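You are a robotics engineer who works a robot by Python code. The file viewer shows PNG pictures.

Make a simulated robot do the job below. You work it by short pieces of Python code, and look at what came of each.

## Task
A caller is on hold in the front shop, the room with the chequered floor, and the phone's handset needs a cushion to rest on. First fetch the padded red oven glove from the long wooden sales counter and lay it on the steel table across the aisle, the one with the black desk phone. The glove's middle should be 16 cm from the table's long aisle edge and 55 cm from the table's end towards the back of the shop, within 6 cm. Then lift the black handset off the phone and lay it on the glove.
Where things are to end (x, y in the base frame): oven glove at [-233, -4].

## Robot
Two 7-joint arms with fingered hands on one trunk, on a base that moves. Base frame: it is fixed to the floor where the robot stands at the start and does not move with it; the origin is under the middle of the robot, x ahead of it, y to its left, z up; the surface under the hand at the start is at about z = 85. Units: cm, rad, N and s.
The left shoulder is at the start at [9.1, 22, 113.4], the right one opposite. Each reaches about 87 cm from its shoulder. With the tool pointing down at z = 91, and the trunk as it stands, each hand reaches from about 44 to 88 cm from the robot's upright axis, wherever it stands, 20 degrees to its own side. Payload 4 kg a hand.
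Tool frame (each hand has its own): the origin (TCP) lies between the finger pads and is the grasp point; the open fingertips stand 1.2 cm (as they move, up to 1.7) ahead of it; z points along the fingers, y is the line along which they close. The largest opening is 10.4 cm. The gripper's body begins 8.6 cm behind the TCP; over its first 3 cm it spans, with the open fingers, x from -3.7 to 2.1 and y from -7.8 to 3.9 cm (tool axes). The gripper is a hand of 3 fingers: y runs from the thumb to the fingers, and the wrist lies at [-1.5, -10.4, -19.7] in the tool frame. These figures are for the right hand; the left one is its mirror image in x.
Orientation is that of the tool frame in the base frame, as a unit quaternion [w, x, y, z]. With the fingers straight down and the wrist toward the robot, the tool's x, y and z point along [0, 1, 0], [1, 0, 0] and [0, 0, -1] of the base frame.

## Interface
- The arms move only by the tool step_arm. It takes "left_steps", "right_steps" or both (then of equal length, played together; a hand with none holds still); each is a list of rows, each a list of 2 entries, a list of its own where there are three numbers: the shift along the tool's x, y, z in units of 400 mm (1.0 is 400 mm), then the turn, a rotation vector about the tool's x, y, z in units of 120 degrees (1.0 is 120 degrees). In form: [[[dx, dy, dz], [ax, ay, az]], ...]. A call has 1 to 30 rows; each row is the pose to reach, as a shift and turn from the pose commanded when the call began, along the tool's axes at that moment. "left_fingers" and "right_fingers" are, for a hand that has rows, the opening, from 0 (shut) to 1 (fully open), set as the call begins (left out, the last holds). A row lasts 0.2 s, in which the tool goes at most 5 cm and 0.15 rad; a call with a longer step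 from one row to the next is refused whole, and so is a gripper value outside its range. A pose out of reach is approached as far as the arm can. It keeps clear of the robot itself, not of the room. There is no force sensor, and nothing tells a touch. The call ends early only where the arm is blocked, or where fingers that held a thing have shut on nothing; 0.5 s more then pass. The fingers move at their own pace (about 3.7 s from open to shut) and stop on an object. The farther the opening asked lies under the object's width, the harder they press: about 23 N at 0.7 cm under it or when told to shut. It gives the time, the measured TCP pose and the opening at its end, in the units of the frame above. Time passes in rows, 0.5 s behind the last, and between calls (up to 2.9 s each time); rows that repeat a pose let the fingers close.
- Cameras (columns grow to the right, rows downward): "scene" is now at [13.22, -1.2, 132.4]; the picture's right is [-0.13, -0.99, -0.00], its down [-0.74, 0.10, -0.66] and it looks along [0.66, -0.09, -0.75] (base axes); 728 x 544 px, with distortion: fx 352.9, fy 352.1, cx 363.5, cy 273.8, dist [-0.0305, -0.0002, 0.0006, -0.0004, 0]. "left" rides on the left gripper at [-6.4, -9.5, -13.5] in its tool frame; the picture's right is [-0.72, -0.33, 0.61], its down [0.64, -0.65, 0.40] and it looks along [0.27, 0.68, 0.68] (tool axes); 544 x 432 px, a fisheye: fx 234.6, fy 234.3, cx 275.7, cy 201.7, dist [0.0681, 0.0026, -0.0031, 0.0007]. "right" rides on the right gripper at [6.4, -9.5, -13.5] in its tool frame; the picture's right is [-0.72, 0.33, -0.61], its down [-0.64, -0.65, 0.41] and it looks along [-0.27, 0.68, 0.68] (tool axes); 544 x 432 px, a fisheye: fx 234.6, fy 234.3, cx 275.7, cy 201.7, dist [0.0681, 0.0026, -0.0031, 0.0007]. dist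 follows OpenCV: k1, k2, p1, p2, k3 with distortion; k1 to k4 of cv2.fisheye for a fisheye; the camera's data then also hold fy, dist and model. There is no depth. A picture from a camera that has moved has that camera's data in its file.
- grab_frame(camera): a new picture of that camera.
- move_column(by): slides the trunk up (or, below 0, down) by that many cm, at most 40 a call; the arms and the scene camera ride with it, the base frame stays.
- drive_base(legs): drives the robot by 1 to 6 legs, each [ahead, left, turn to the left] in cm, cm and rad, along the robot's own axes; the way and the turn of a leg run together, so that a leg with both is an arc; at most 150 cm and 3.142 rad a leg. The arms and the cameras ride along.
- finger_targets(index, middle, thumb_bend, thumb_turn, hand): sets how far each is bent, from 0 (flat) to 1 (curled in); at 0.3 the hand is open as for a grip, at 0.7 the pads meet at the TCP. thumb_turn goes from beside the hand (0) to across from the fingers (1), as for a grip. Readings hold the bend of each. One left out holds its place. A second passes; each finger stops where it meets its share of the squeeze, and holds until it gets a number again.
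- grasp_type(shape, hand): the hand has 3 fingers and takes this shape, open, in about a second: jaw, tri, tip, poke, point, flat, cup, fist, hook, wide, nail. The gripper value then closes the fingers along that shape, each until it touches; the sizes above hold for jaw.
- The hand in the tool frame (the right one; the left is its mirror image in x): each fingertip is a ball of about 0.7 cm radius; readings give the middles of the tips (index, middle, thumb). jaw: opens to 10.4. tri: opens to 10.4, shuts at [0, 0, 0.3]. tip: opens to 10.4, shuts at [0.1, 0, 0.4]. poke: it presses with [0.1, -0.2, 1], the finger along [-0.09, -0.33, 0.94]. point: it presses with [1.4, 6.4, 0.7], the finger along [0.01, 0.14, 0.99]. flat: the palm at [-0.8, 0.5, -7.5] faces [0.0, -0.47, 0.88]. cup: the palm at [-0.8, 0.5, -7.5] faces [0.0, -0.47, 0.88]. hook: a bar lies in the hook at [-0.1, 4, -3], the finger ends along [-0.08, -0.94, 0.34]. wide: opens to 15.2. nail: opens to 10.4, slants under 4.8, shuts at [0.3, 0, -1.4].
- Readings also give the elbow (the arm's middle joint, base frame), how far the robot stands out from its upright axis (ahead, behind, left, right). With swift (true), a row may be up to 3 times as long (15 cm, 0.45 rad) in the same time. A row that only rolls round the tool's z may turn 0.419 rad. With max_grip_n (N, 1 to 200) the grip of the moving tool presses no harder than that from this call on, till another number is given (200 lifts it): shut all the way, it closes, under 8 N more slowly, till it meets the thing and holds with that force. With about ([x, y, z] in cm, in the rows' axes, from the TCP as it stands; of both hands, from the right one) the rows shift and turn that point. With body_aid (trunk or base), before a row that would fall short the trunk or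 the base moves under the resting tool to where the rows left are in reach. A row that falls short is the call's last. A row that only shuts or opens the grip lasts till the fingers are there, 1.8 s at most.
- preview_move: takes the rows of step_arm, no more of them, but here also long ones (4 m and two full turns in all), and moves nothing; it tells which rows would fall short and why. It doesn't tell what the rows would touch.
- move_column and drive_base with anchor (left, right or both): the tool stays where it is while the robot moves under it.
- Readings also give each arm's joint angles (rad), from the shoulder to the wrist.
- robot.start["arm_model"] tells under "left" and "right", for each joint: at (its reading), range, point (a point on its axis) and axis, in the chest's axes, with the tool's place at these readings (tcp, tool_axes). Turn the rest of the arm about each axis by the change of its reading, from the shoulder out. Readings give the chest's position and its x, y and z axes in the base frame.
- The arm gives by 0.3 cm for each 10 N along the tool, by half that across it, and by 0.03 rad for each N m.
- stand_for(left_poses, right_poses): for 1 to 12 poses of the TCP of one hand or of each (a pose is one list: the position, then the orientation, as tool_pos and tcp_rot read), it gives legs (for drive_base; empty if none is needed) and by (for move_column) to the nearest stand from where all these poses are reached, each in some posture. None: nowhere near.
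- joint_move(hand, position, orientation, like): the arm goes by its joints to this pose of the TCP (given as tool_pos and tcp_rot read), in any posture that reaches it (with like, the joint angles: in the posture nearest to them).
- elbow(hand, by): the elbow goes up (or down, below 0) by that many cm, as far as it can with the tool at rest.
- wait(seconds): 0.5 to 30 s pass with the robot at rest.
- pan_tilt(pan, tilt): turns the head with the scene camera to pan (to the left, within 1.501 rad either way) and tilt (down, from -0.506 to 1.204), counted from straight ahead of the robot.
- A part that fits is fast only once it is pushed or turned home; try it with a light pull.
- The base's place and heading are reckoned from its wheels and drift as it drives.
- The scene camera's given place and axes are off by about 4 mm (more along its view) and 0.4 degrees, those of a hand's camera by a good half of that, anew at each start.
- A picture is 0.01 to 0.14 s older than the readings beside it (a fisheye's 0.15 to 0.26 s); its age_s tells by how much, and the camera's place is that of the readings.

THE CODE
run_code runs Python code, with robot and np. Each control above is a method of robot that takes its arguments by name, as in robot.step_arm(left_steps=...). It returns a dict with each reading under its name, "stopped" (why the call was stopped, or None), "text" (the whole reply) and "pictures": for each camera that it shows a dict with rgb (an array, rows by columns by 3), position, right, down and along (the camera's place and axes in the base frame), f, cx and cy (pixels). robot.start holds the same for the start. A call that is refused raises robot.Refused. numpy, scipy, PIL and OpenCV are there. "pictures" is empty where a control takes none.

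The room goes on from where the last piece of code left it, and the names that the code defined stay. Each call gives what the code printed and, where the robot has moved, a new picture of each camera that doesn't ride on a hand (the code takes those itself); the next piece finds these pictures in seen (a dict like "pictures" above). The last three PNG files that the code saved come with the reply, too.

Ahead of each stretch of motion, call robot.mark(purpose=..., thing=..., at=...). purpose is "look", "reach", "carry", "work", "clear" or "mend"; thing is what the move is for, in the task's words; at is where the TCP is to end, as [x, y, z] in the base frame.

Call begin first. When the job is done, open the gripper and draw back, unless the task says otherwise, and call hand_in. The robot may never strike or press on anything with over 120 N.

Request:
begin()

```text
The code runs in /workdir/runs/start0.
time: 0.0
left_tool_pos: [56.53, 7.75, 116.02]
left_tcp_rot: [-0.001, 0.707, 0.707, 0.0]
left_width: 10.34
left_shape: jaw
left_bend: [0.3, 0.3, 0.3, 0.97]
left_fingertips: [[-0.58, 5.84, 0.33], [1.11, 5.91, 0.46], [-0.08, -5.99, 0.15]]
left_joint angles: [1.442, 0.712, -0.548, 1.782, 1.031, -2.014, 1.021]
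left_elbow: [39.04, 33.0, 115.48]
right_tool_pos: [51.86, -34.81, 106.05]
right_tcp_rot: [-0.001, 0.707, 0.707, -0.001]
right_width: 10.35
right_shape: jaw
right_bend: [0.3, 0.3, 0.3, 0.97]
right_fingertips: [[0.59, 5.81, 0.35], [-1.07, 5.94, 0.42], [-0.02, -5.91, 0.2]]
right_joint angles: [0.597, 1.101, 0.133, 2.049, 1.11, -1.845, 0.525]
right_elbow: [22.95, -49.29, 102.78]
trunk travel left (down, up): [-53.2, 40.8]
robot x, y, heading: [-0.19, -0.1, -0.003]
stands out: [64.1, 30.4, 40.7, 57.6]
chest position: [0.22, -0.14, 111.71]
chest axes: [[1.0, 0.0, -0.0026], [0.0, 1.0, 0.0011], [0.0026, -0.0011, 1.0]]
head pan, tilt: [-0.133, 0.841]
at 0 s; pictures: scene
```

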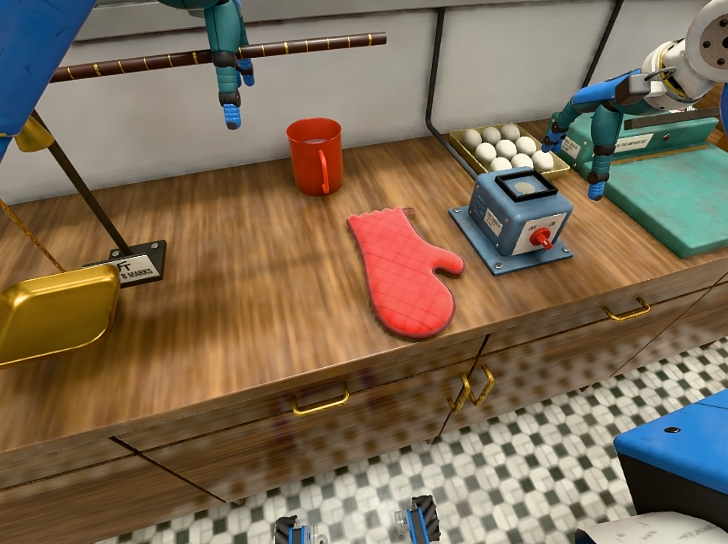

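```python
import numpy as np, cv2
from PIL import Image
s=robot.start
for k,v in s.items():
    if k not in('pictures','text'): print(k, v)
print({k:{kk:(vv if kk!='rgb' else vv.shape) for kk,vv in v.items()} for k,v in s['pictures'].items()})
def save(p,name,scale=1,crop=None):
    im=Image.fromarray(p['rgb'])
    if crop: im=im.crop(crop)
    if scale!=1: im=im.resize((int(im.width*scale),int(im.height*scale)),Image.LANCZOS)
    im.save(name)
S0=s['pictures']['scene']
r=robot.grab_frame(camera='left'); L0=r['pictures']['left']
r=robot.grab_frame(camera='right'); R0=r['pictures']['right']
print(r['text'])
save(L0,'l.png',1.5);save(R0,'r.png',1.5);save(S0,'s.png',4,(310,170,510,370))
```

```text
stopped None
time 0.0
left_tool_pos [56.53, 7.75, 116.02]
left_tcp_rot [-0.001, 0.707, 0.707, 0.0]
left_width 10.34
left_shape jaw
left_bend [0.3, 0.3, 0.3, 0.97]
left_fingertips [[-0.58, 5.84, 0.33], [1.11, 5.91, 0.46], [-0.08, -5.99, 0.15]]
left_joint angles [1.442, 0.712, -0.548, 1.782, 1.031, -2.014, 1.021]
left_elbow [39.04, 33.0, 115.48]
right_tool_pos [51.86, -34.81, 106.05]
right_tcp_rot [-0.001, 0.707, 0.707, -0.001]
right_width 10.35
right_shape jaw
right_bend [0.3, 0.3, 0.3, 0.97]
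right_fingertips [[0.59, 5.81, 0.35], [-1.07, 5.94, 0.42], [-0.02, -5.91, 0.2]]
right_joint angles [0.597, 1.101, 0.133, 2.049, 1.11, -1.845, 0.525]
right_elbow [22.95, -49.29, 102.78]
trunk travel left (down, up) [-53.2, 40.8]
robot x, y, heading [-0.19, -0.1, -0.003]
stands out [64.1, 30.4, 40.7, 57.6]
chest position [0.22, -0.14, 111.71]
chest axes [[1.0, 0.0, -0.0026], [0.0, 1.0, 0.0011], [0.0026, -0.0011, 1.0]]
head pan, tilt [-0.133, 0.841]
arm_model {'left': {'at': [1.44077, 0.7114, -0.54734, 1.78268, 1.03097, -2.01411, 1.02049], 'range': [[-1.15192, 2.96706], [-0.40143, 2.56563], [-2.56563, 2.56563], [0.03491, 2.51327], [-2.86234, 2.86234], [-2.00713, 2.00713], [-3.00197, 3.00197]], 'point': [[6.71, 15.62, 0.09], [8.75, 22.09, 1.81], [17.48, 26.1, 1.87], [38.78, 33.35, 3.95], [42.85, 26.25, 10.8], [45.39, 9.51, 24.47], [48.72, 9.51, 20.09]], 'axis': [[0.0008, -0.9557, -0.2945], [0.1271, -0.292, 0.9479], [-0.9089, -0.4171, -0.0066], [0.2731, -0.583, -0.7652], [-0.1171, 0.7694, -0.6279], [-0.6787, -0.5236, -0.515], [-0.6047, 0.0005, 0.7964]], 'slides': [False, False, False, False, False, False, False], 'tcp': [55.91, 7.98, 4.78], 'tool_axes': [[-0.0003, 1.0, -0.0009], [1.0, 0.0003, 0.0036], [0.0036, -0.0009, -1.0]]}, 'right': {'at': [0.59603, 1.102, 0.13195, 2.04867, 1.10951, -1.84394, 0.525], 'range': [[-1.15192, 2.96706], [-0.40143, 2.56563], [-2.56563, 2.56563], [0.03491, 2.51327], [-2.86234, 2.86234], [-2.00713, 2.00713], [-3.00197, 3.00197]], 'point': [[6.71, -15.38, 0.12], [7.87, -22.27, 0.47], [11.62, -30.5, -2.75], [22.68, -49.39, -8.35], [29.9, -46.58, -1.01], [40.78, -36.06, 14.62], [44.11, -36.06, 10.24]], 'axis': [[-0.0008, -0.955, 0.2966], [-0.8261, -0.1665, -0.5383], [0.3912, -0.8571, -0.3352], [-0.5107, -0.5052, 0.6957], [0.4999, 0.4838, 0.7183], [0.3991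, -0.8648, 0.3047], [0.6052, -0.0012, -0.7961]], 'slides': [False, False, False, False, False, False, False], 'tcp': [51.31, -34.58, -5.06], 'tool_axes': [[0.0, 1.0, -0.0015], [1.0, 0.0001, 0.0043], [0.0043, -0.0015, -1.0]]}}
{'scene': {'position': array([ 13.22,  -1.2 , 132.4 ]), 'right': array([-1.328e-01, -9.911e-01, -7.000e-04]), 'down': array([-0.7408,  0.0998, -0.6643]), 'along': array([ 0.6585, -0.0877, -0.7474]), 'f': 352.9, 'cx': 363.5, 'cy': 273.8, 'fy': 352.1, 'dist': array([-0.0305, -0.0002,  0.0006, -0.0004,  0.    ]), 'model': 'radial', 'age_s': 0.03, 'rgb': (544, 728, 3)}, 'right': {'position': array([ 42.42, -28.43, 119.58]), 'right': array([ 0.3275, -0.7203,  0.6114]), 'down': array([-0.6542, -0.6398, -0.4034]), 'along': array([ 0.6817, -0.2679, -0.6808]), 'f': 234.6, 'cx': 275.7, 'cy': 201.7, 'fy': 234.3, 'dist': array([ 0.0681,  0.0026, -0.0031,  0.0007]), 'model': 'fisheye', 'age_s': 0.154, 'rgb': (432, 544, 3)}, 'left': {'position': array([ 47.23,   1.34, 129.5 ]), 'right': array([-0.3285, -0.7183, -0.6133]), 'down': array([-0.6534,  0.6417, -0.4014]), 'along': array([ 0.682 ,  0.2689, -0.6801]), 'f': 234.6, 'cx': 275.7, 'cy': 201.7, 'fy': 234.3, 'dist': array([ 0.0681,  0.0026, -0.0031,  0.0007]), 'model': 'fisheye', 'age_s': 0.189, 'rgb': (432, 544, 3)}}
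taken
at 0 s; pictures: l.png, r.png, s.png
```

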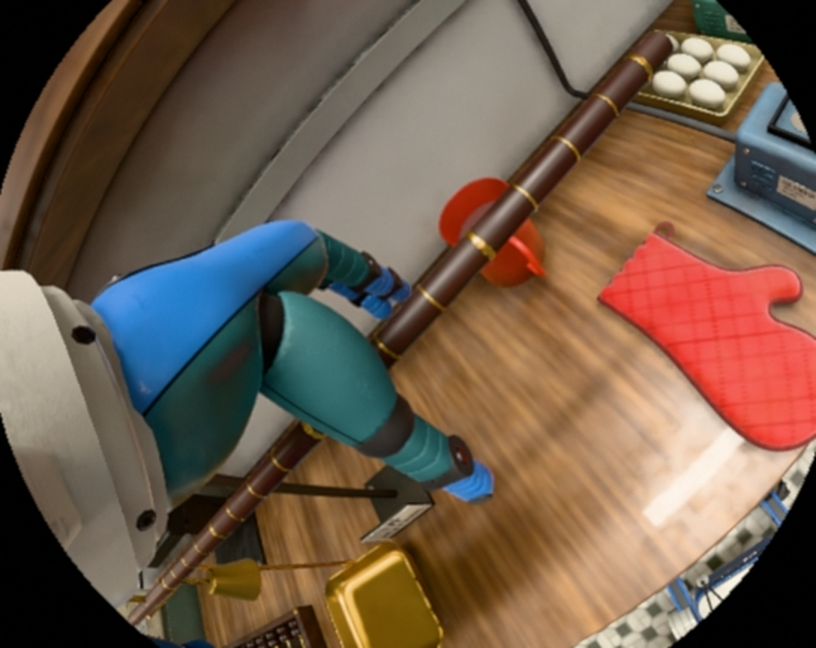

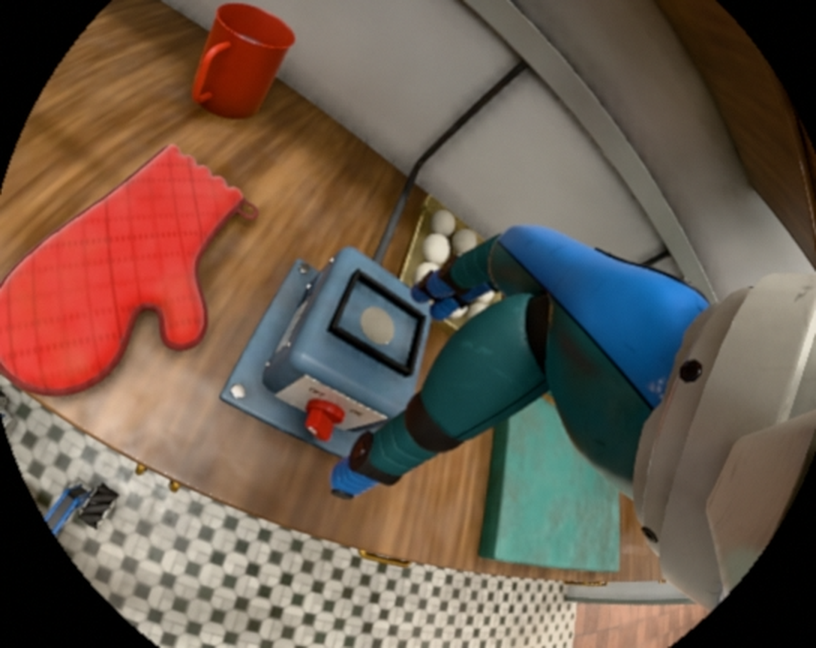

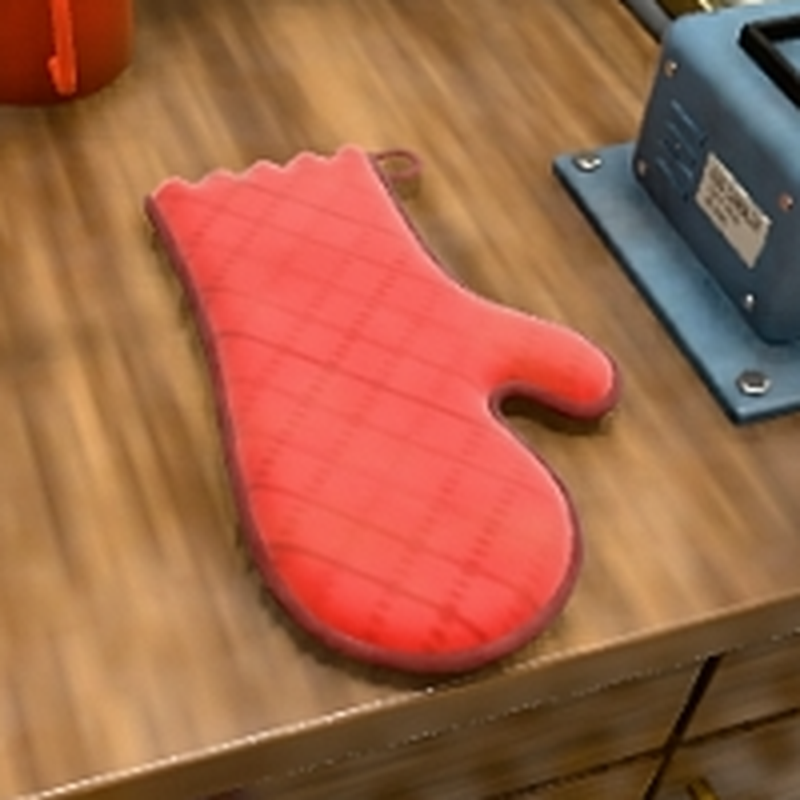

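```python
def Kmat(p): return np.array([[p['f'],0,p['cx']],[0,p.get('fy',p['f']),p['cy']],[0,0,1.]])
def Rmat(p): return np.array([p['right'],p['down'],p['along']],float)
def ray(p,uv):
    pts=np.array(uv,float).reshape(1,1,2)
    if p['model']=='fisheye': n=cv2.fisheye.undistortPoints(pts,Kmat(p),np.array(p['dist'],float))
    else: n=cv2.undistortPoints(pts,Kmat(p),np.array(p['dist'],float))
    n=n.ravel(); d=Rmat(p).T@np.array([n[0],n[1],1]); return d/np.linalg.norm(d)
def onz(p,uv,z):
    d=ray(p,uv); o=np.array(p['position'],float); return o+d*(z-o[2])/d[2]
def proj(p,P):
    P=np.array(P,float).reshape(-1,3); c=(P-p['position'])@Rmat(p).T
    if p['model']=='fisheye':
        r=np.hypot(c[:,0],c[:,1]); th=np.arctan2(r,c[:,2]); k=p['dist']
        td=th*(1+k[0]*th**2+k[1]*th**4+k[2]*th**6+k[3]*th**8)
        return np.stack([p['f']*td*c[:,0]/(r+1e-9)+p['cx'],p['fy']*td*c[:,1]/(r+1e-9)+p['cy']],1)
    x=c[:,0]/c[:,2];y=c[:,1]/c[:,2];k1,k2,p1,p2,k3=p['dist'];r2=x*x+y*y
    g=1+k1*r2+k2*r2*r2+k3*r2**3
    xd=x*g+2*p1*x*y+p2*(r2+2*x*x); yd=y*g+p1*(r2+2*y*y)+2*p2*x*y
    uv=np.stack([p['f']*xd+p['cx'],p['fy']*yd+p['cy']],1)
    uv[(c[:,2]<=0)|(r2>3)]=-1e4
    return uv
def tri(*obs):
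    A=np.zeros((3,3));b=np.zeros(3)
    for p,uv in obs:
        d=ray(p,uv);M=np.eye(3)-np.outer(d,d);A+=M;b+=M@p['position']
    X=np.linalg.solve(A,b)
    return X.round(2),[round(float(np.linalg.norm(proj(p,X)[0]-uv)),1) for p,uv in obs]
def ortho(p,z,x0,x1,y0,y1,s=15,grid=5):
    # up = +x, left = +y
    H=int((x1-x0)*s);W=int((y1-y0)*s)
    X,Y=np.meshgrid(x1-np.arange(H)/s,y1-np.arange(W)/s,indexing='ij')
    uv=proj(p,np.stack([X.ravel(),Y.ravel(),np.full(X.size,z)],1)).astype(np.float32)
    im=cv2.remap(p['rgb'],uv[:,0].reshape(H,W),uv[:,1].reshape(H,W),cv2.INTER_CUBIC)
    if grid:
        o=im.copy()
        for x in np.arange(np.ceil(x0/grid)*grid,x1,grid):
            r=int((x1-x)*s);cv2.line(o,(0,r),(W,r),(0,255,255),1)
        for y in np.arange(np.ceil(y0/grid)*grid,y1,grid):
            c=int((y1-y)*s);cv2.line(o,(c,0),(c,H),(0,255,255),1)
        im=cv2.addWeighted(im,.7,o,.3,0)
        for x in np.arange(np.ceil(x0/grid)*grid,x1,grid): cv2.putText(im,'%d'%x,(0,int((x1-x)*s)),0,.4,(255,255,0),1)
        for y in np.arange(np.ceil(y0/grid)*grid,y1,grid): cv2.putText(im,'%d'%y,(int((y1-y)*s),10),0,.4,(255,255,0),1)
    return im
f=lambda u,v:(310+u/4-.4,170+v/4-.4)
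g=lambda u,v:(u/1.5-.17,v/1.5-.17)
print('cuffL',tri((S0,f(148,198)),(L0,g(599,297)),(R0,g(172,145))))
print('cuffR',tri((S0,f(364,150)),(L0,g(655,232)),(R0,g(243,195))))
print('crotch',tri((S0,f(495,400)),(L0,g(771,308)),(R0,g(147,308))))
print('bolt',tri((S0,f(587,160)),(L0,g(718,190)),(R0,g(303,269))))
print('bolt2',tri((S0,f(752,381)),(R0,g(237,391))))
print('plate corner',tri((S0,f(555,160)),(L0,g(707,192)),(R0,g(298,260))))
print('rod end',tri((S0,(386,38)),(L0,g(664,38))))
ims=[ortho(p,86,28,80,-36,6,s=11) for p in(S0,L0,R0)]
Image.fromarray(np.hstack(ims)).save('o.png')
```

```text
cuffL (array([68.46, -5.07, 86.67]), [0.6, 0.5, 0.6])
cuffR (array([ 69.4 , -16.27,  87.73]), [0.8, 0.7, 1.6])
crotch (array([ 52.61, -18.73,  86.89]), [0.2, 1.2, 1.7])
bolt (array([ 67.67, -27.35,  87.13]), [2.0, 1.5, 2.3])
bolt2 (array([ 51.5, -29.8,  87.8]), [0.2, 0.2])
plate corner (array([ 68.72, -26.22,  86.58]), [1.1, 1.6, 2.7])
rod end (array([ 57.31,  -9.61, 121.12]), [0.2, 0.3])
at 0 s; pictures: o.png
```

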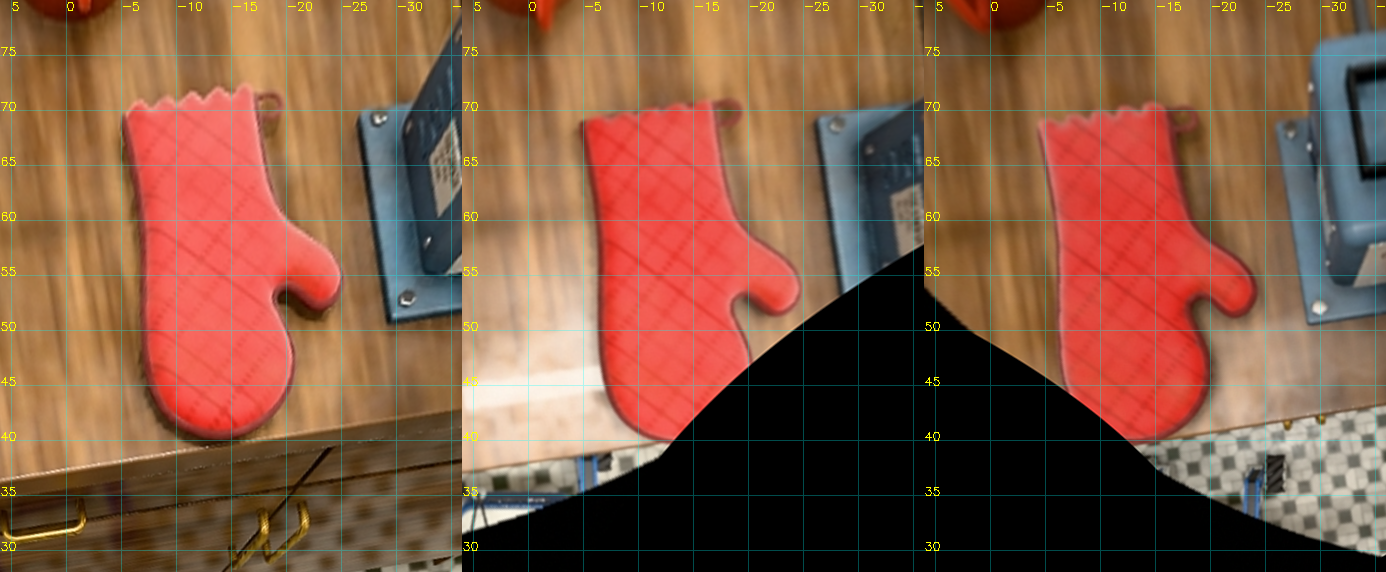

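```python
save(S0,'s.png',3,(0,0,420,300))
save(L0,'l.png',3,(160,100,400,360))
for k in ['left']:
    print(proj(S0,[[50.5,7.7,115.9],[62.4,7.2,115.7],[62.4,8.9,115.6]]),proj(L0,[[50.5,7.7,115.9],[62.4,7.2,115.7],[62.4,8.9,115.6]]))
# rod as intersection of two planes
def plane(p,a,b):
    n=np.cross(ray(p,a),ray(p,b));n/=np.linalg.norm(n);return n,n@p['position']
n1,d1=plane(S0,(60,74.5),(380,38.5)); n2,d2=plane(L0,g(640,66),g(313,425))
print(np.degrees(np.arccos(abs(n1@n2))))
for y in (-10,0,8,15,30):
    print(np.linalg.solve(np.array([n1,n2,[0,1,0]]),[d1,d2,y]))
```

```text
[[230.35265495 121.69522174]
 [246.30725598  81.00424991]
 [232.87733133  82.6734683 ]] [[319.82245101 322.60913134]
 [267.67717169 194.96944341]
 [255.44663984 207.25406667]]
29.989095500533683
[ 57.34866633 -10.         121.12065874]
[ 56.00281691   0.         120.99780487]
[ 54.92613736   8.         120.89952177]
[ 53.98404276  15.         120.81352406]
[ 51.96526862  30.         120.62924326]
at 0 s; pictures: s.png, l.png
```

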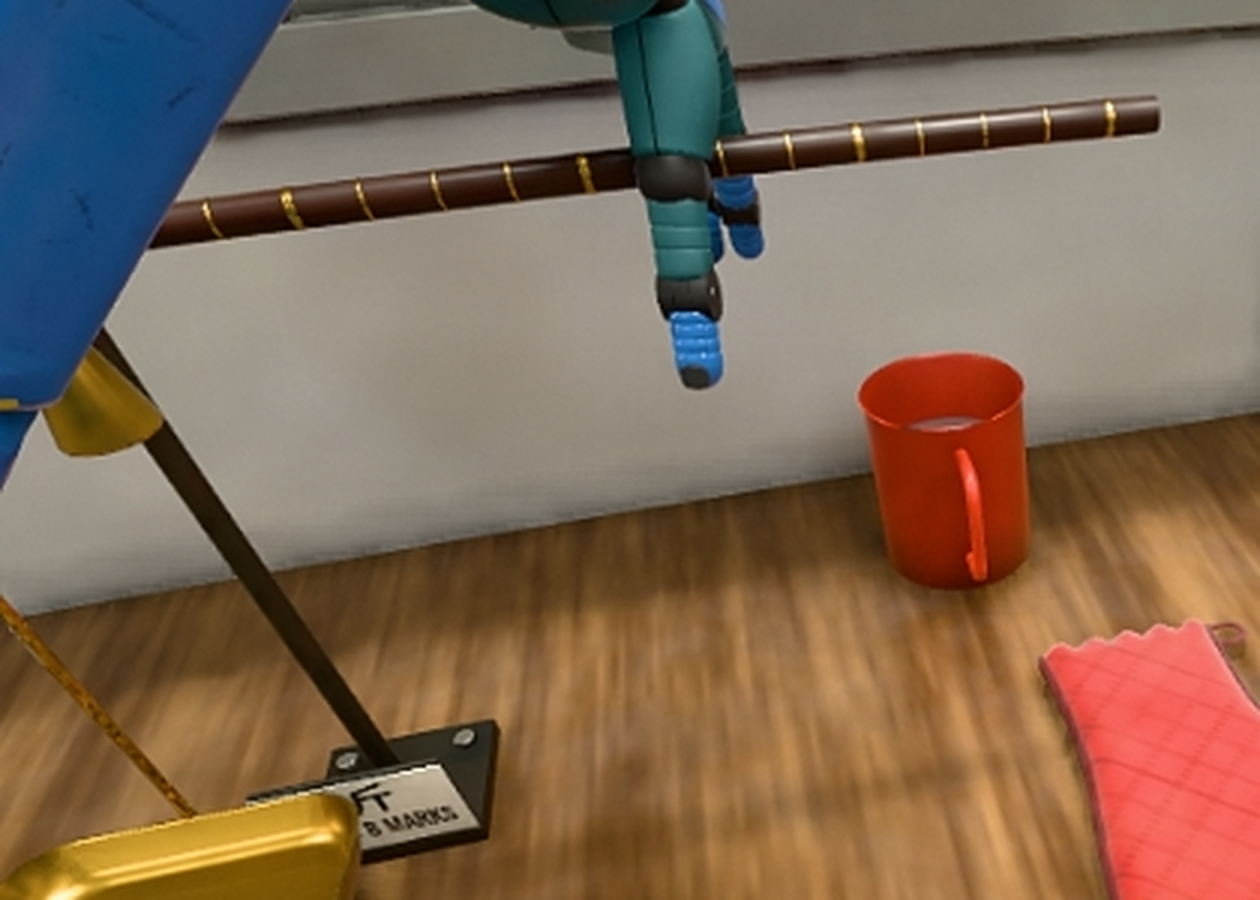

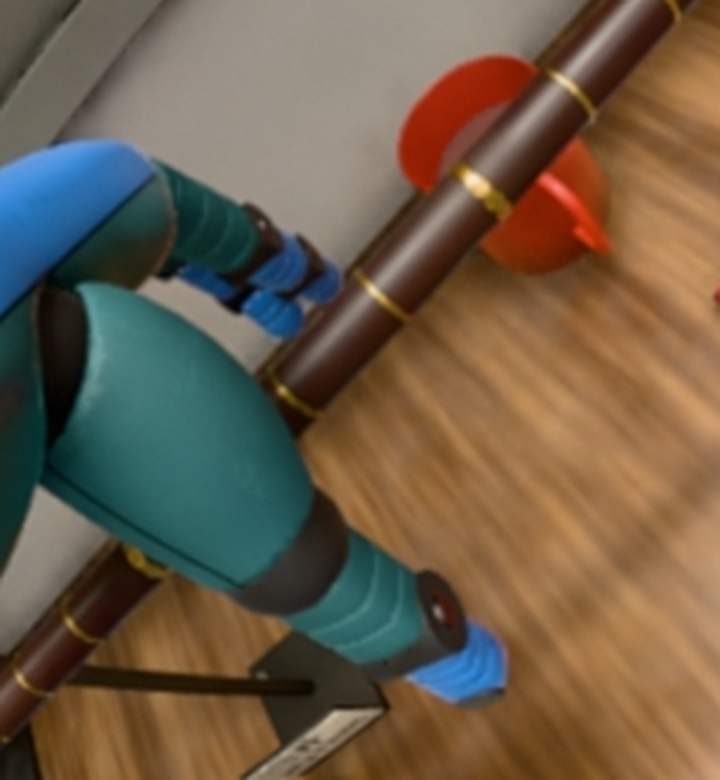

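```python
from scipy.spatial.transform import Rotation as Rot, Slerp
def hp(im):
    a=cv2.cvtColor(im,cv2.COLOR_RGB2GRAY).astype(np.float32);return cv2.GaussianBlur(a,(0,0),1.5)-cv2.GaussianBlur(a,(0,0),10)
def zscan(pa,pb,box,zs):
    out=[]
    for z in zs:
        a=hp(ortho(pa,z,*box,s=8,grid=0));b=hp(ortho(pb,z,*box,s=8,grid=0));out.append(np.corrcoef(a.ravel(),b.ravel())[0,1])
    i=int(np.argmax(out));return round(zs[i],2),round(out[i],2)
zs=np.arange(83,88,.1)
print(zscan(L0,R0,(73,85,-25,-8),zs),zscan(S0,R0,(73,85,-25,-8),zs),zscan(S0,R0,(43,50,-40,-22),zs),zscan(S0,L0,(48,70,-3,18),zs),zscan(R0,L0,(62,75,-3,5),zs),zscan(R0,L0,(61,67,-25,-19),zs))
ims=[ortho(p,86.8,36,76,-30,0,s=15) for p in(S0,L0,R0)]
Image.fromarray(np.hstack(ims)).save('o.png')
def q2R(q): return Rot.from_quat([q[1],q[2],q[3],q[0]])
def R2q(R):
    q=R.as_quat();return [float(q[3]),float(q[0]),float(q[1]),float(q[2])]
Rdown=Rot.from_matrix(np.array([[0,1,0],[1,0,0],[0,0,-1.]]).T)
def Rz(deg): return Rot.from_euler('z',deg,degrees=True)
st=dict(robot.start)
def pose(h): return np.array(st[h+'_tool_pos'],float),q2R(st[h+'_tcp_rot'])
def rows_for(h,poses):
    p0,R0_=pose(h)
    return [[(R0_.inv().apply(np.array(p)-p0)/40).tolist(),((R0_.inv()*R).as_rotvec()/np.radians(120)).tolist()] for p,R in poses]
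Rg=Rz(97)*Rdown
print(robot.preview_move(right_steps=rows_for('right',[([60,-12,97],Rg),([60,-12,85.5],Rg)]))['text'])
print(robot.preview_move(left_steps=rows_for('left',[([56.5,7.75,127],Rdown),([42,16,127],Rdown),([40,22,120],Rdown)]))['text'])
```

```text
(np.float64(85.5), np.float64(0.88)) (np.float64(86.1), np.float64(0.86)) (np.float64(86.4), np.float64(0.34)) (np.float64(86.2), np.float64(0.52)) (np.float64(85.0), np.float64(0.95)) (np.float64(85.5), np.float64(0.95))
every row is in reach
right fingertips at the last pose, as now bent (base frame): [[58.6, -6.2, 85.4], [60.3, -5.9, 85.3], [60.7, -17.8, 85.5]]
every row is in reach
left fingertips at the last pose, as now bent (base frame): [[45.7, 21.5, 119.8], [45.8, 23.2, 119.7], [34.0, 22.1, 119.9]]
at 0 s; pictures: scene, o.png
```

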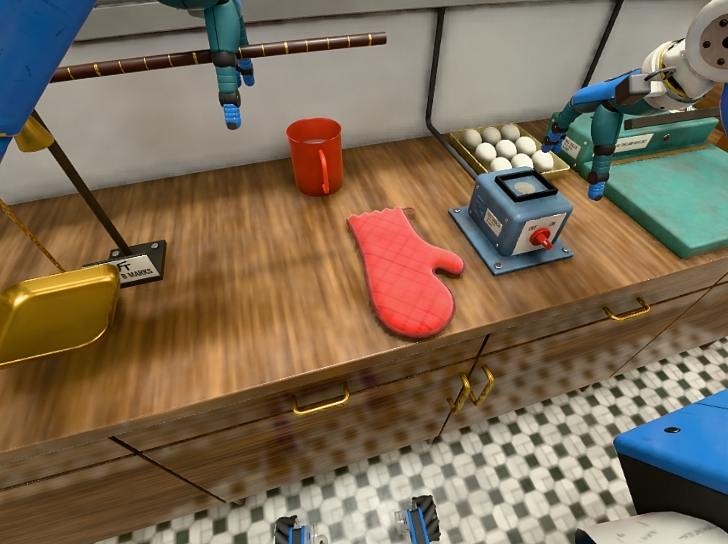

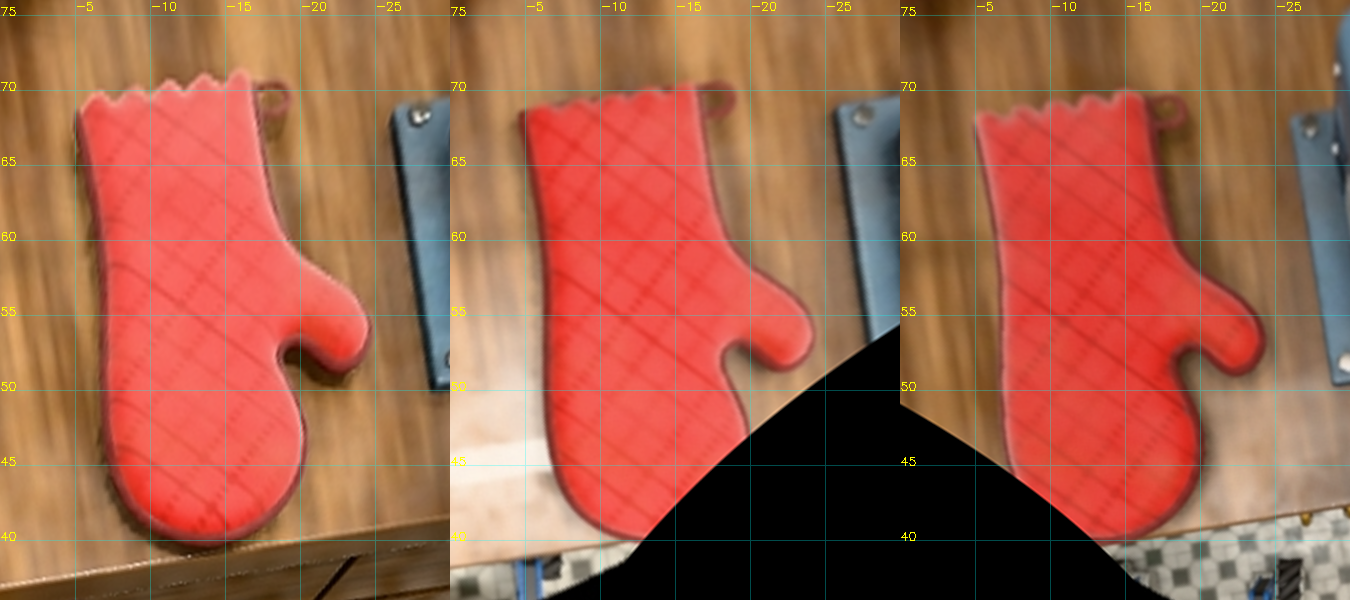

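```python
from scipy.ndimage import gaussian_filter1d
def upd(r,show=True):
    for k,v in r.items():
        if k not in('pictures','text'): st[k]=v
    if show:
        print('stopped',r.get('stopped'),'t',st['time'],'base',st['robot x, y, heading'],'chest',st['chest position'],'out',st['stands out'])
        for h in('left','right'): print(h,st[h+'_tool_pos'],st[h+'_tcp_rot'],'w',st[h+'_width'],'elbow',st[h+'_elbow'],st[h+'_joint angles'])
    return r
def path(h,wps,v=3.5,w=0.12,smooth=1.5,ease=True):
    p0,R0_=pose(h);P=[p0]+[np.array(p,float) for p,_ in wps];Rs=Rot.concatenate([R0_]+[R for _,R in wps])
    T=[0]
    for i in range(1,len(P)): T.append(T[-1]+max(np.linalg.norm(P[i]-P[i-1])/v,(Rs[i-1].inv()*Rs[i]).magnitude()/w,1e-3))
    T=np.array(T);P=np.array(P);N=400;tt=np.linspace(0,T[-1],N)
    X=np.stack([np.interp(tt,T,P[:,k]) for k in range(3)],1)
    if len(wps)>1 and smooth:
        E=np.vstack([2*X[0]-X[:0:-1],X,2*X[-1]-X[-2::-1]]);X=gaussian_filter1d(E,smooth/v/T[-1]*N,axis=0)[N-1:2*N-1]
    n=int(np.ceil(T[-1]+(1.7 if ease else 0)));sp=np.ones(n)
    if ease:
        for i in range(n): sp[i]=min(1,.4+.35*i,.4+.35*(n-1-i))
    u=np.clip(np.cumsum(sp)/sp.sum()*T[-1],0,T[-1]);sl=Slerp(T,Rs)
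    return [(np.array([np.interp(t,tt,X[:,k]) for k in range(3)]),sl(t)) for t in u]
def go(h,wps,fingers=None,v=3.5,w=0.12,smooth=1.5,**kw):
    ps=path(h,wps,v,w,smooth);assert len(ps)<=30,len(ps)
    a={h+'_steps':rows_for(h,ps)}
    if fingers is not None:a[h+'_fingers']=fingers
    return upd(robot.step_arm(**a,**kw))
def grab(c): return robot.grab_frame(camera=c)['pictures'][c]
robot.mark(purpose='clear',thing='scale beam between the left fingers',at=[37,23,120])
r=go('left',[([56.3,7.75,128],Rdown),([42,16,128],Rdown),([37,23,120],Rdown)])
print(r['pictures'].keys())
```

```text
stopped None t 4.0 base [-0.19, -0.1, -0.003] chest [0.17, 0.0, 111.52] out [59.5, 30.4, 58.0, 57.5]
left [36.79, 23.19, 120.07] [-0.001, 0.707, 0.707, 0.0] w 10.34 elbow [13.77, 50.87, 126.77] [1.824, 1.778, -0.85, 2.318, 1.911, -1.641, 1.058]
right [51.97, -34.8, 106.14] [-0.001, 0.707, 0.707, 0.0] w 10.35 elbow [22.95, -49.29, 102.78] [0.6, 1.101, 0.127, 2.044, 1.11, -1.843, 0.524]
dict_keys([])
at 4 s; pictures: scene
```

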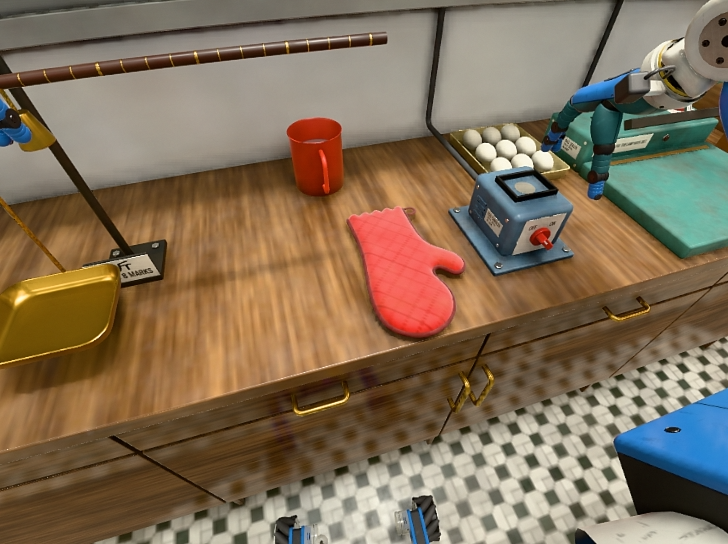

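```python
t=tri((S0,(517,200)),(R0,g(331,327)));print('device top',t)
assert t[0][2]<101
Rg=Rz(98)*Rdown
robot.mark(purpose='reach',thing='red oven glove',at=[60.4,-12,86.5])
upd(robot.grasp_type(shape='wide',hand='right'),False);print(st['right_fingertips'],st['right_width'])
r=go('right',[([56,-17,104],Rz(70)*Rdown),([60.4,-12,94],Rg)],w=0.13)
R1=grab('right');save(R1,'r.png',1.5)
Image.fromarray(ortho(R1,86.7,36,76,-30,0,s=15)).save('o.png')
```

```text
device top (array([ 56.44, -32.07,  97.86]), [0.9, 1.3])
[[0.66, 7.91, -1.2], [-1.09, 8.28, -1.26], [0.02, -8.27, -1.45]] 15.11
stopped None t 9.0 base [-0.19, -0.1, -0.003] chest [0.3, 0.02, 111.62] out [68.7, 30.4, 58.1, 42.9]
left [36.77, 23.2, 120.0] [-0.001, 0.707, 0.707, 0.0] w 10.34 elbow [13.69, 51.16, 126.27] [1.822, 1.782, -0.85, 2.323, 1.913, -1.637, 1.059]
right [60.28, -11.66, 94.07] [0.0, -0.071, 0.997, 0.001] w 15.19 elbow [36.32, -34.66, 101.75] [1.007, 0.621, -0.438, 1.323, 1.559, -1.703, -1.002]
at 9 s; pictures: scene, r.png, o.png
```

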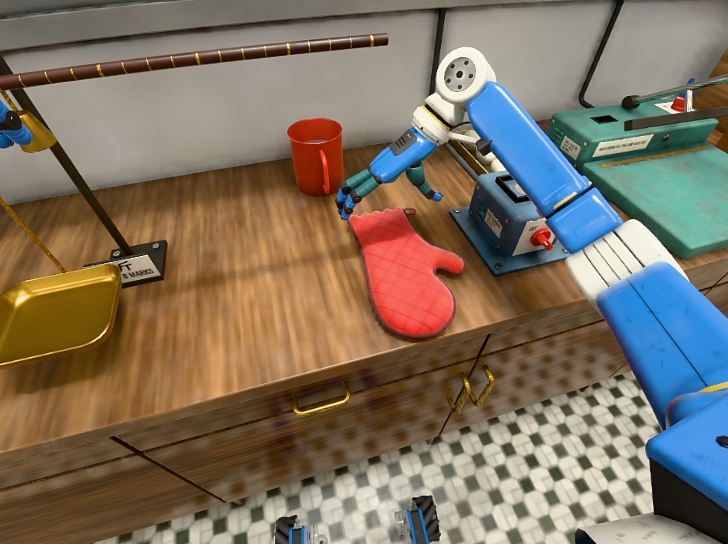

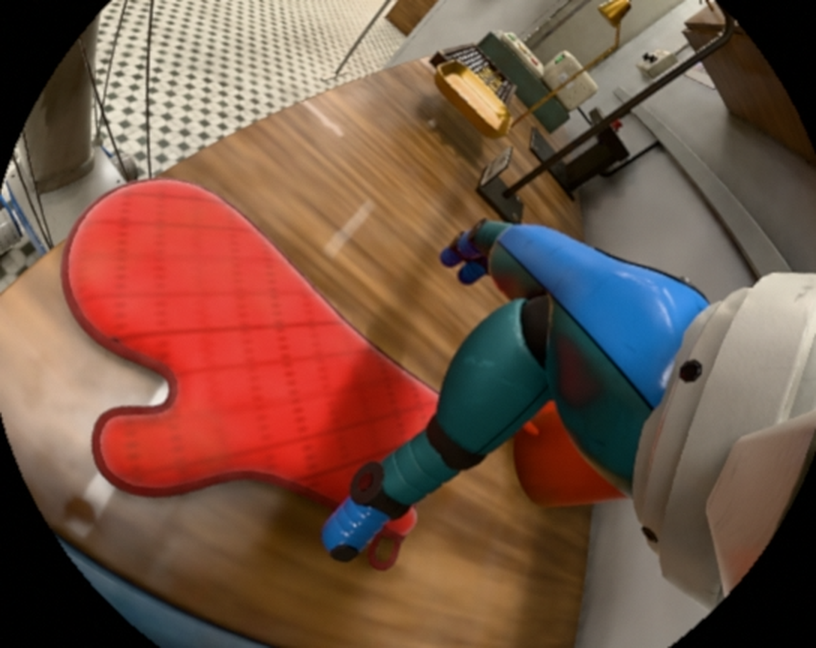

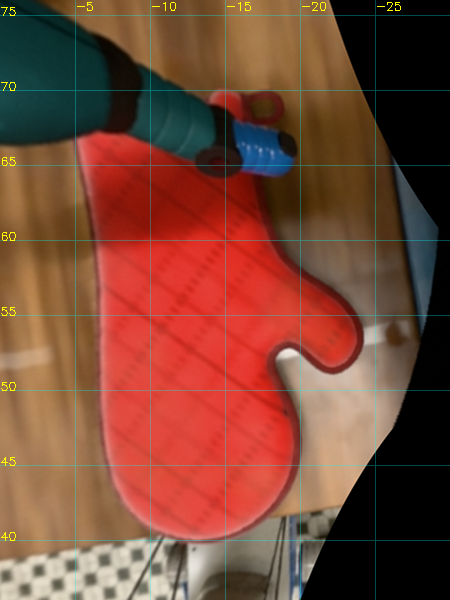

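```python
zs=np.arange(83,90,.1)
print('counter',zscan(R1,L0,(47,60,-4,8),zs),zscan(R1,R0,(58,64,-25,-20),zs),zscan(R1,R0,(43,50,-24,-21),zs))
def hp2(im):
    a=im[...,0].astype(np.float32)+im[...,1];return cv2.GaussianBlur(a,(0,0),2)-cv2.GaussianBlur(a,(0,0),8)
for box in[(44,51,-17,-9),(51,58,-16,-9)]:
  for pb in(L0,R0,S0):
    c=[np.corrcoef(hp2(ortho(R1,z,*box,s=15,grid=0)).ravel(),hp2(ortho(pb,z,*box,s=15,grid=0)).ravel())[0,1] for z in zs]
    print(box,zs[np.argmax(c)].round(1),np.max(c).round(2))
save(seen['scene'],'s.png',4,(310,140,510,350))
```

```text
counter (np.float64(84.9), np.float64(0.54)) (np.float64(85.2), np.float64(0.62)) (np.float64(85.0), np.float64(0.55))
(44, 51, -17, -9) 84.5 0.26
(44, 51, -17, -9) 87.9 0.93
(44, 51, -17, -9) 86.5 0.7
(51, 58, -16, -9) 88.2 0.69
(51, 58, -16, -9) 88.0 0.94
(51, 58, -16, -9) 88.4 0.93
at 9 s; pictures: s.png
```

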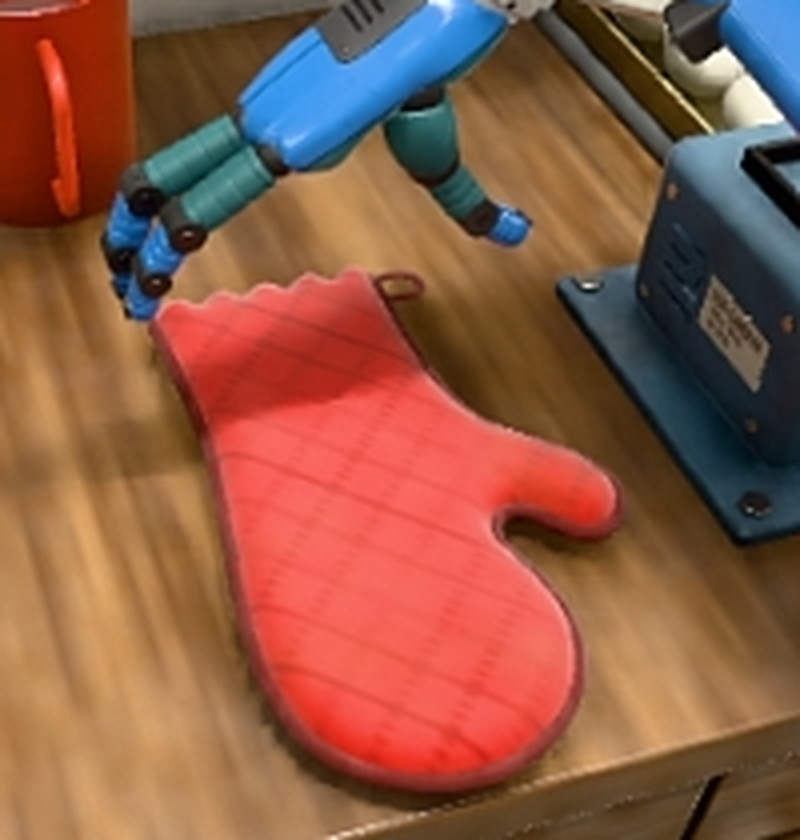

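```python
r=go('right',[([60.3,-11.9,86.15],Rg)],fingers=0.93,v=2.2)
print(st['right_fingertips'])
Z=[[0,0,0],[0,0,0]]
r=upd(robot.step_arm(right_steps=[Z],right_fingers=0.0,max_grip_n=20))
print(st['right_fingertips'],st['right_bend'])
R2=grab('right');save(R2,'r.png',1.5);save(grab('scene'),'s.png',4,(310,140,510,350))
```

```text
stopped None t 10.7 base [-0.19, -0.1, -0.003] chest [0.16, 0.09, 111.65] out [68.5, 30.4, 58.1, 43.0]
left [36.69, 23.22, 120.03] [-0.001, 0.707, 0.707, 0.0] w 10.34 elbow [13.41, 50.95, 126.66] [1.822, 1.78, -0.852, 2.323, 1.911, -1.635, 1.059]
right [60.14, -12.03, 86.72] [0.003, -0.07, 0.997, 0.014] w 14.34 elbow [34.75, -34.96, 98.42] [0.89, 0.593, -0.459, 1.29, 1.513, -1.609, -1.121]
[[0.59, 7.82, -0.98], [-1.13, 8.22, -1.1], [0.02, -7.84, -0.96]]
stopped None t 14.6 base [-0.19, -0.13, -0.003] chest [0.02, -0.01, 111.72] out [68.5, 30.4, 58.0, 43.0]
left [36.71, 23.14, 120.17] [-0.001, 0.707, 0.707, 0.0] w 10.34 elbow [13.41, 50.95, 126.66] [1.822, 1.778, -0.852, 2.321, 1.911, -1.637, 1.059]
right [60.2, -12.16, 86.86] [0.004, -0.07, 0.998, 0.003] w 1.99 elbow [34.5, -34.9, 98.68] [0.899, 0.593, -0.468, 1.292, 1.504, -1.614, -1.112]
[[0.51, -0.11, -0.13], [-1.12, 0.96, 0.02], [0.06, -1.17, -0.08]] [0.74, 0.7, 0.61, 1.0]
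at 15 s; pictures: scene, r.png, s.png
```

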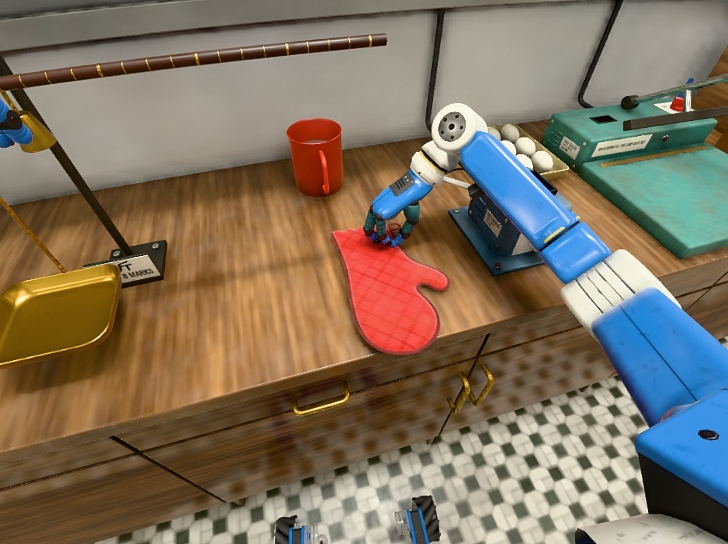

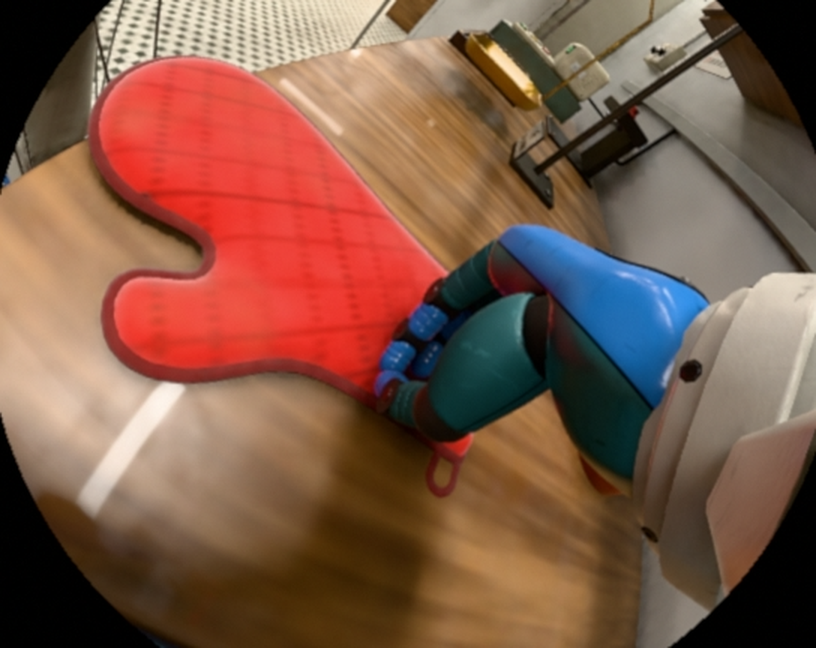

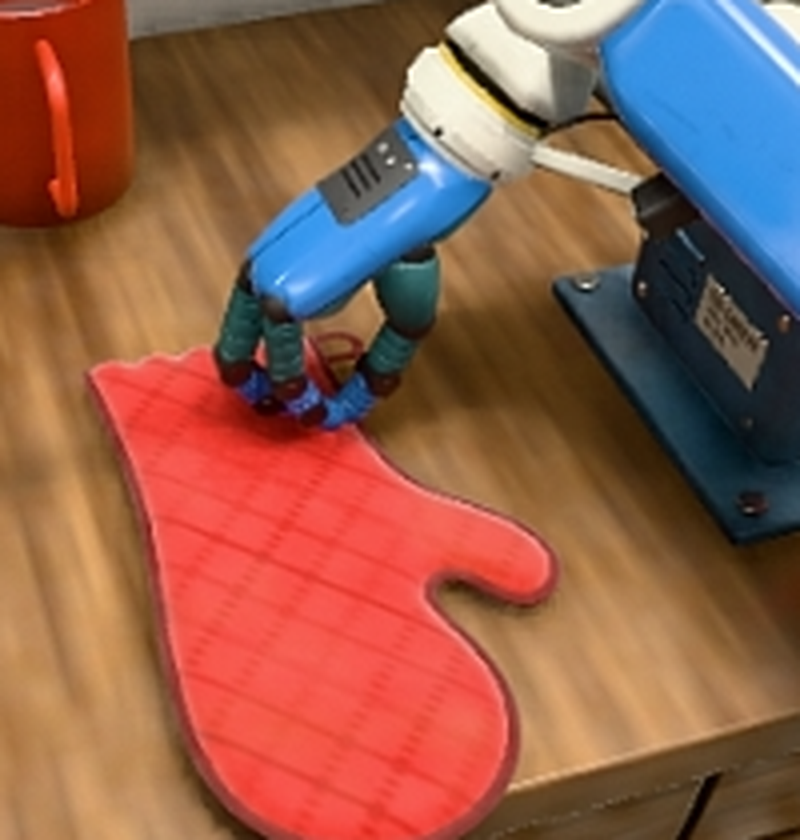

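```python
print(r['text'])
S2=seen['scene']
def fk(h,q=None):
    m=robot.start['arm_model'][h];q=st[h+'_joint angles'] if q is None else q
    R=Rot.identity();t=np.zeros(3);pts=[];axs=[]
    for i in range(7):
        p=np.array(m['point'][i]);a=np.array(m['axis'][i]);pts.append(R.apply(p)+t);axs.append(R.apply(a))
        Ri=Rot.from_rotvec(a/np.linalg.norm(a)*(q[i]-m['at'][i]));t=R.apply(p-Ri.apply(p))+t;R=R*Ri
    pts.append(R.apply(m['tcp'])+t)
    C=np.array(st['chest axes']).T;c=np.array(st['chest position'])
    return np.array(pts)@C.T+c,np.array(axs)@C.T,C@R.as_matrix()@np.array(m['tool_axes']).T
P,A,RR=fk('right');print(P.round(1));print(A.round(2))
p,R=pose('right');tips=p+R.apply(st['right_fingertips']);print(tips,(proj(S2,tips)-[310,140])*4,proj(R2,tips)*1.5)
cam=R2['position'];d=cam-P[4];print('cam to forearm axis',np.linalg.norm(d-A[4]*(d@A[4])))
for c in ([56.4,-32,97.9],[53.5,-31,96.5],[54,-35,96.5]):
    d=np.array(c)-P[4];print('device to forearm axis',np.linalg.norm(d-A[4]*(d@A[4])))
Image.fromarray(np.hstack([ortho(p_,86.7,32,72,-26,4,s=15) for p_ in(S2,R2)])).save('o.png')
save(S2,'s.png',4,(400,90,640,300));save(R2,'r.png',5,(220,160,360,340))
```

```text
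time: 14.6
left_tool_pos: [36.71, 23.14, 120.17]
left_tcp_rot: [-0.001, 0.707, 0.707, 0.0]
left_width: 10.34
left_shape: jaw
left_bend: [0.3, 0.3, 0.3, 0.97]
left_fingertips: [[-0.58, 5.84, 0.33], [1.11, 5.91, 0.46], [-0.08, -5.99, 0.15]]
left_joint angles: [1.822, 1.778, -0.852, 2.321, 1.911, -1.637, 1.059]
left_elbow: [13.41, 50.95, 126.66]
right_tool_pos: [60.2, -12.16, 86.86]
right_tcp_rot: [0.004, -0.07, 0.998, 0.003]
right_width: 1.99
right_shape: wide
right_bend: [0.74, 0.7, 0.61, 1.0]
right_fingertips: [[0.51, -0.11, -0.13], [-1.12, 0.96, 0.02], [0.06, -1.17, -0.08]]
right_joint angles: [0.899, 0.593, -0.468, 1.292, 1.504, -1.614, -1.112]
right_elbow: [34.5, -34.9, 98.68]
right joints allow a turn about the tool's z of: [2.443, -1.92]
trunk travel left (down, up): [-53.2, 40.8]
robot x, y, heading: [-0.19, -0.13, -0.003]
stands out: [68.5, 30.4, 58.0, 43.0]
chest position: [0.02, -0.01, 111.72]
chest axes: [[1.0, -0.0002, -0.0006], [0.0002, 1.0, -0.0001], [0.0006, 0.0001, 1.0]]
head pan, tilt: [-0.133, 0.841]
[[  6.7 -15.4 111.8]
 [  8.3 -22.2 112.6]
 [ 15.5 -26.5 108. ]
 [ 34.3 -34.9  98.6]
 [ 44.5 -32.1 100. ]
 [ 62.7 -22.3 106.8]
 [ 62.3 -19.  102.4]
 [ 60.  -12.   87.1]]
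[[-0.   -0.95  0.3 ]
 [-0.62 -0.23 -0.75]
 [ 0.75 -0.45 -0.48]
 [ 0.08 -0.66  0.74]
 [ 0.84  0.45  0.31]
 [ 0.54 -0.64 -0.54]
 [-0.08  0.6  -0.79]]
[[ 59.70938483 -12.34095031  86.98511492]
 [ 61.17511979 -11.05297139  86.85461079]
 [ 60.30333354 -13.32742094  86.93314737]] [[319.90834524 420.51661122]
 [287.30349609 403.81973546]
 [338.17818656 410.7681043 ]] [[395.31518463 364.24965015]
 [423.74494521 367.74021765]
 [393.72833787 386.8500622 ]]
cam to forearm axis 5.285190821029071
device to forearm axis 7.649253287280793
device to forearm axis 6.80032532673913
device to forearm axis 8.945967915074396
at 15 s; pictures: o.png, s.png, r.png
```

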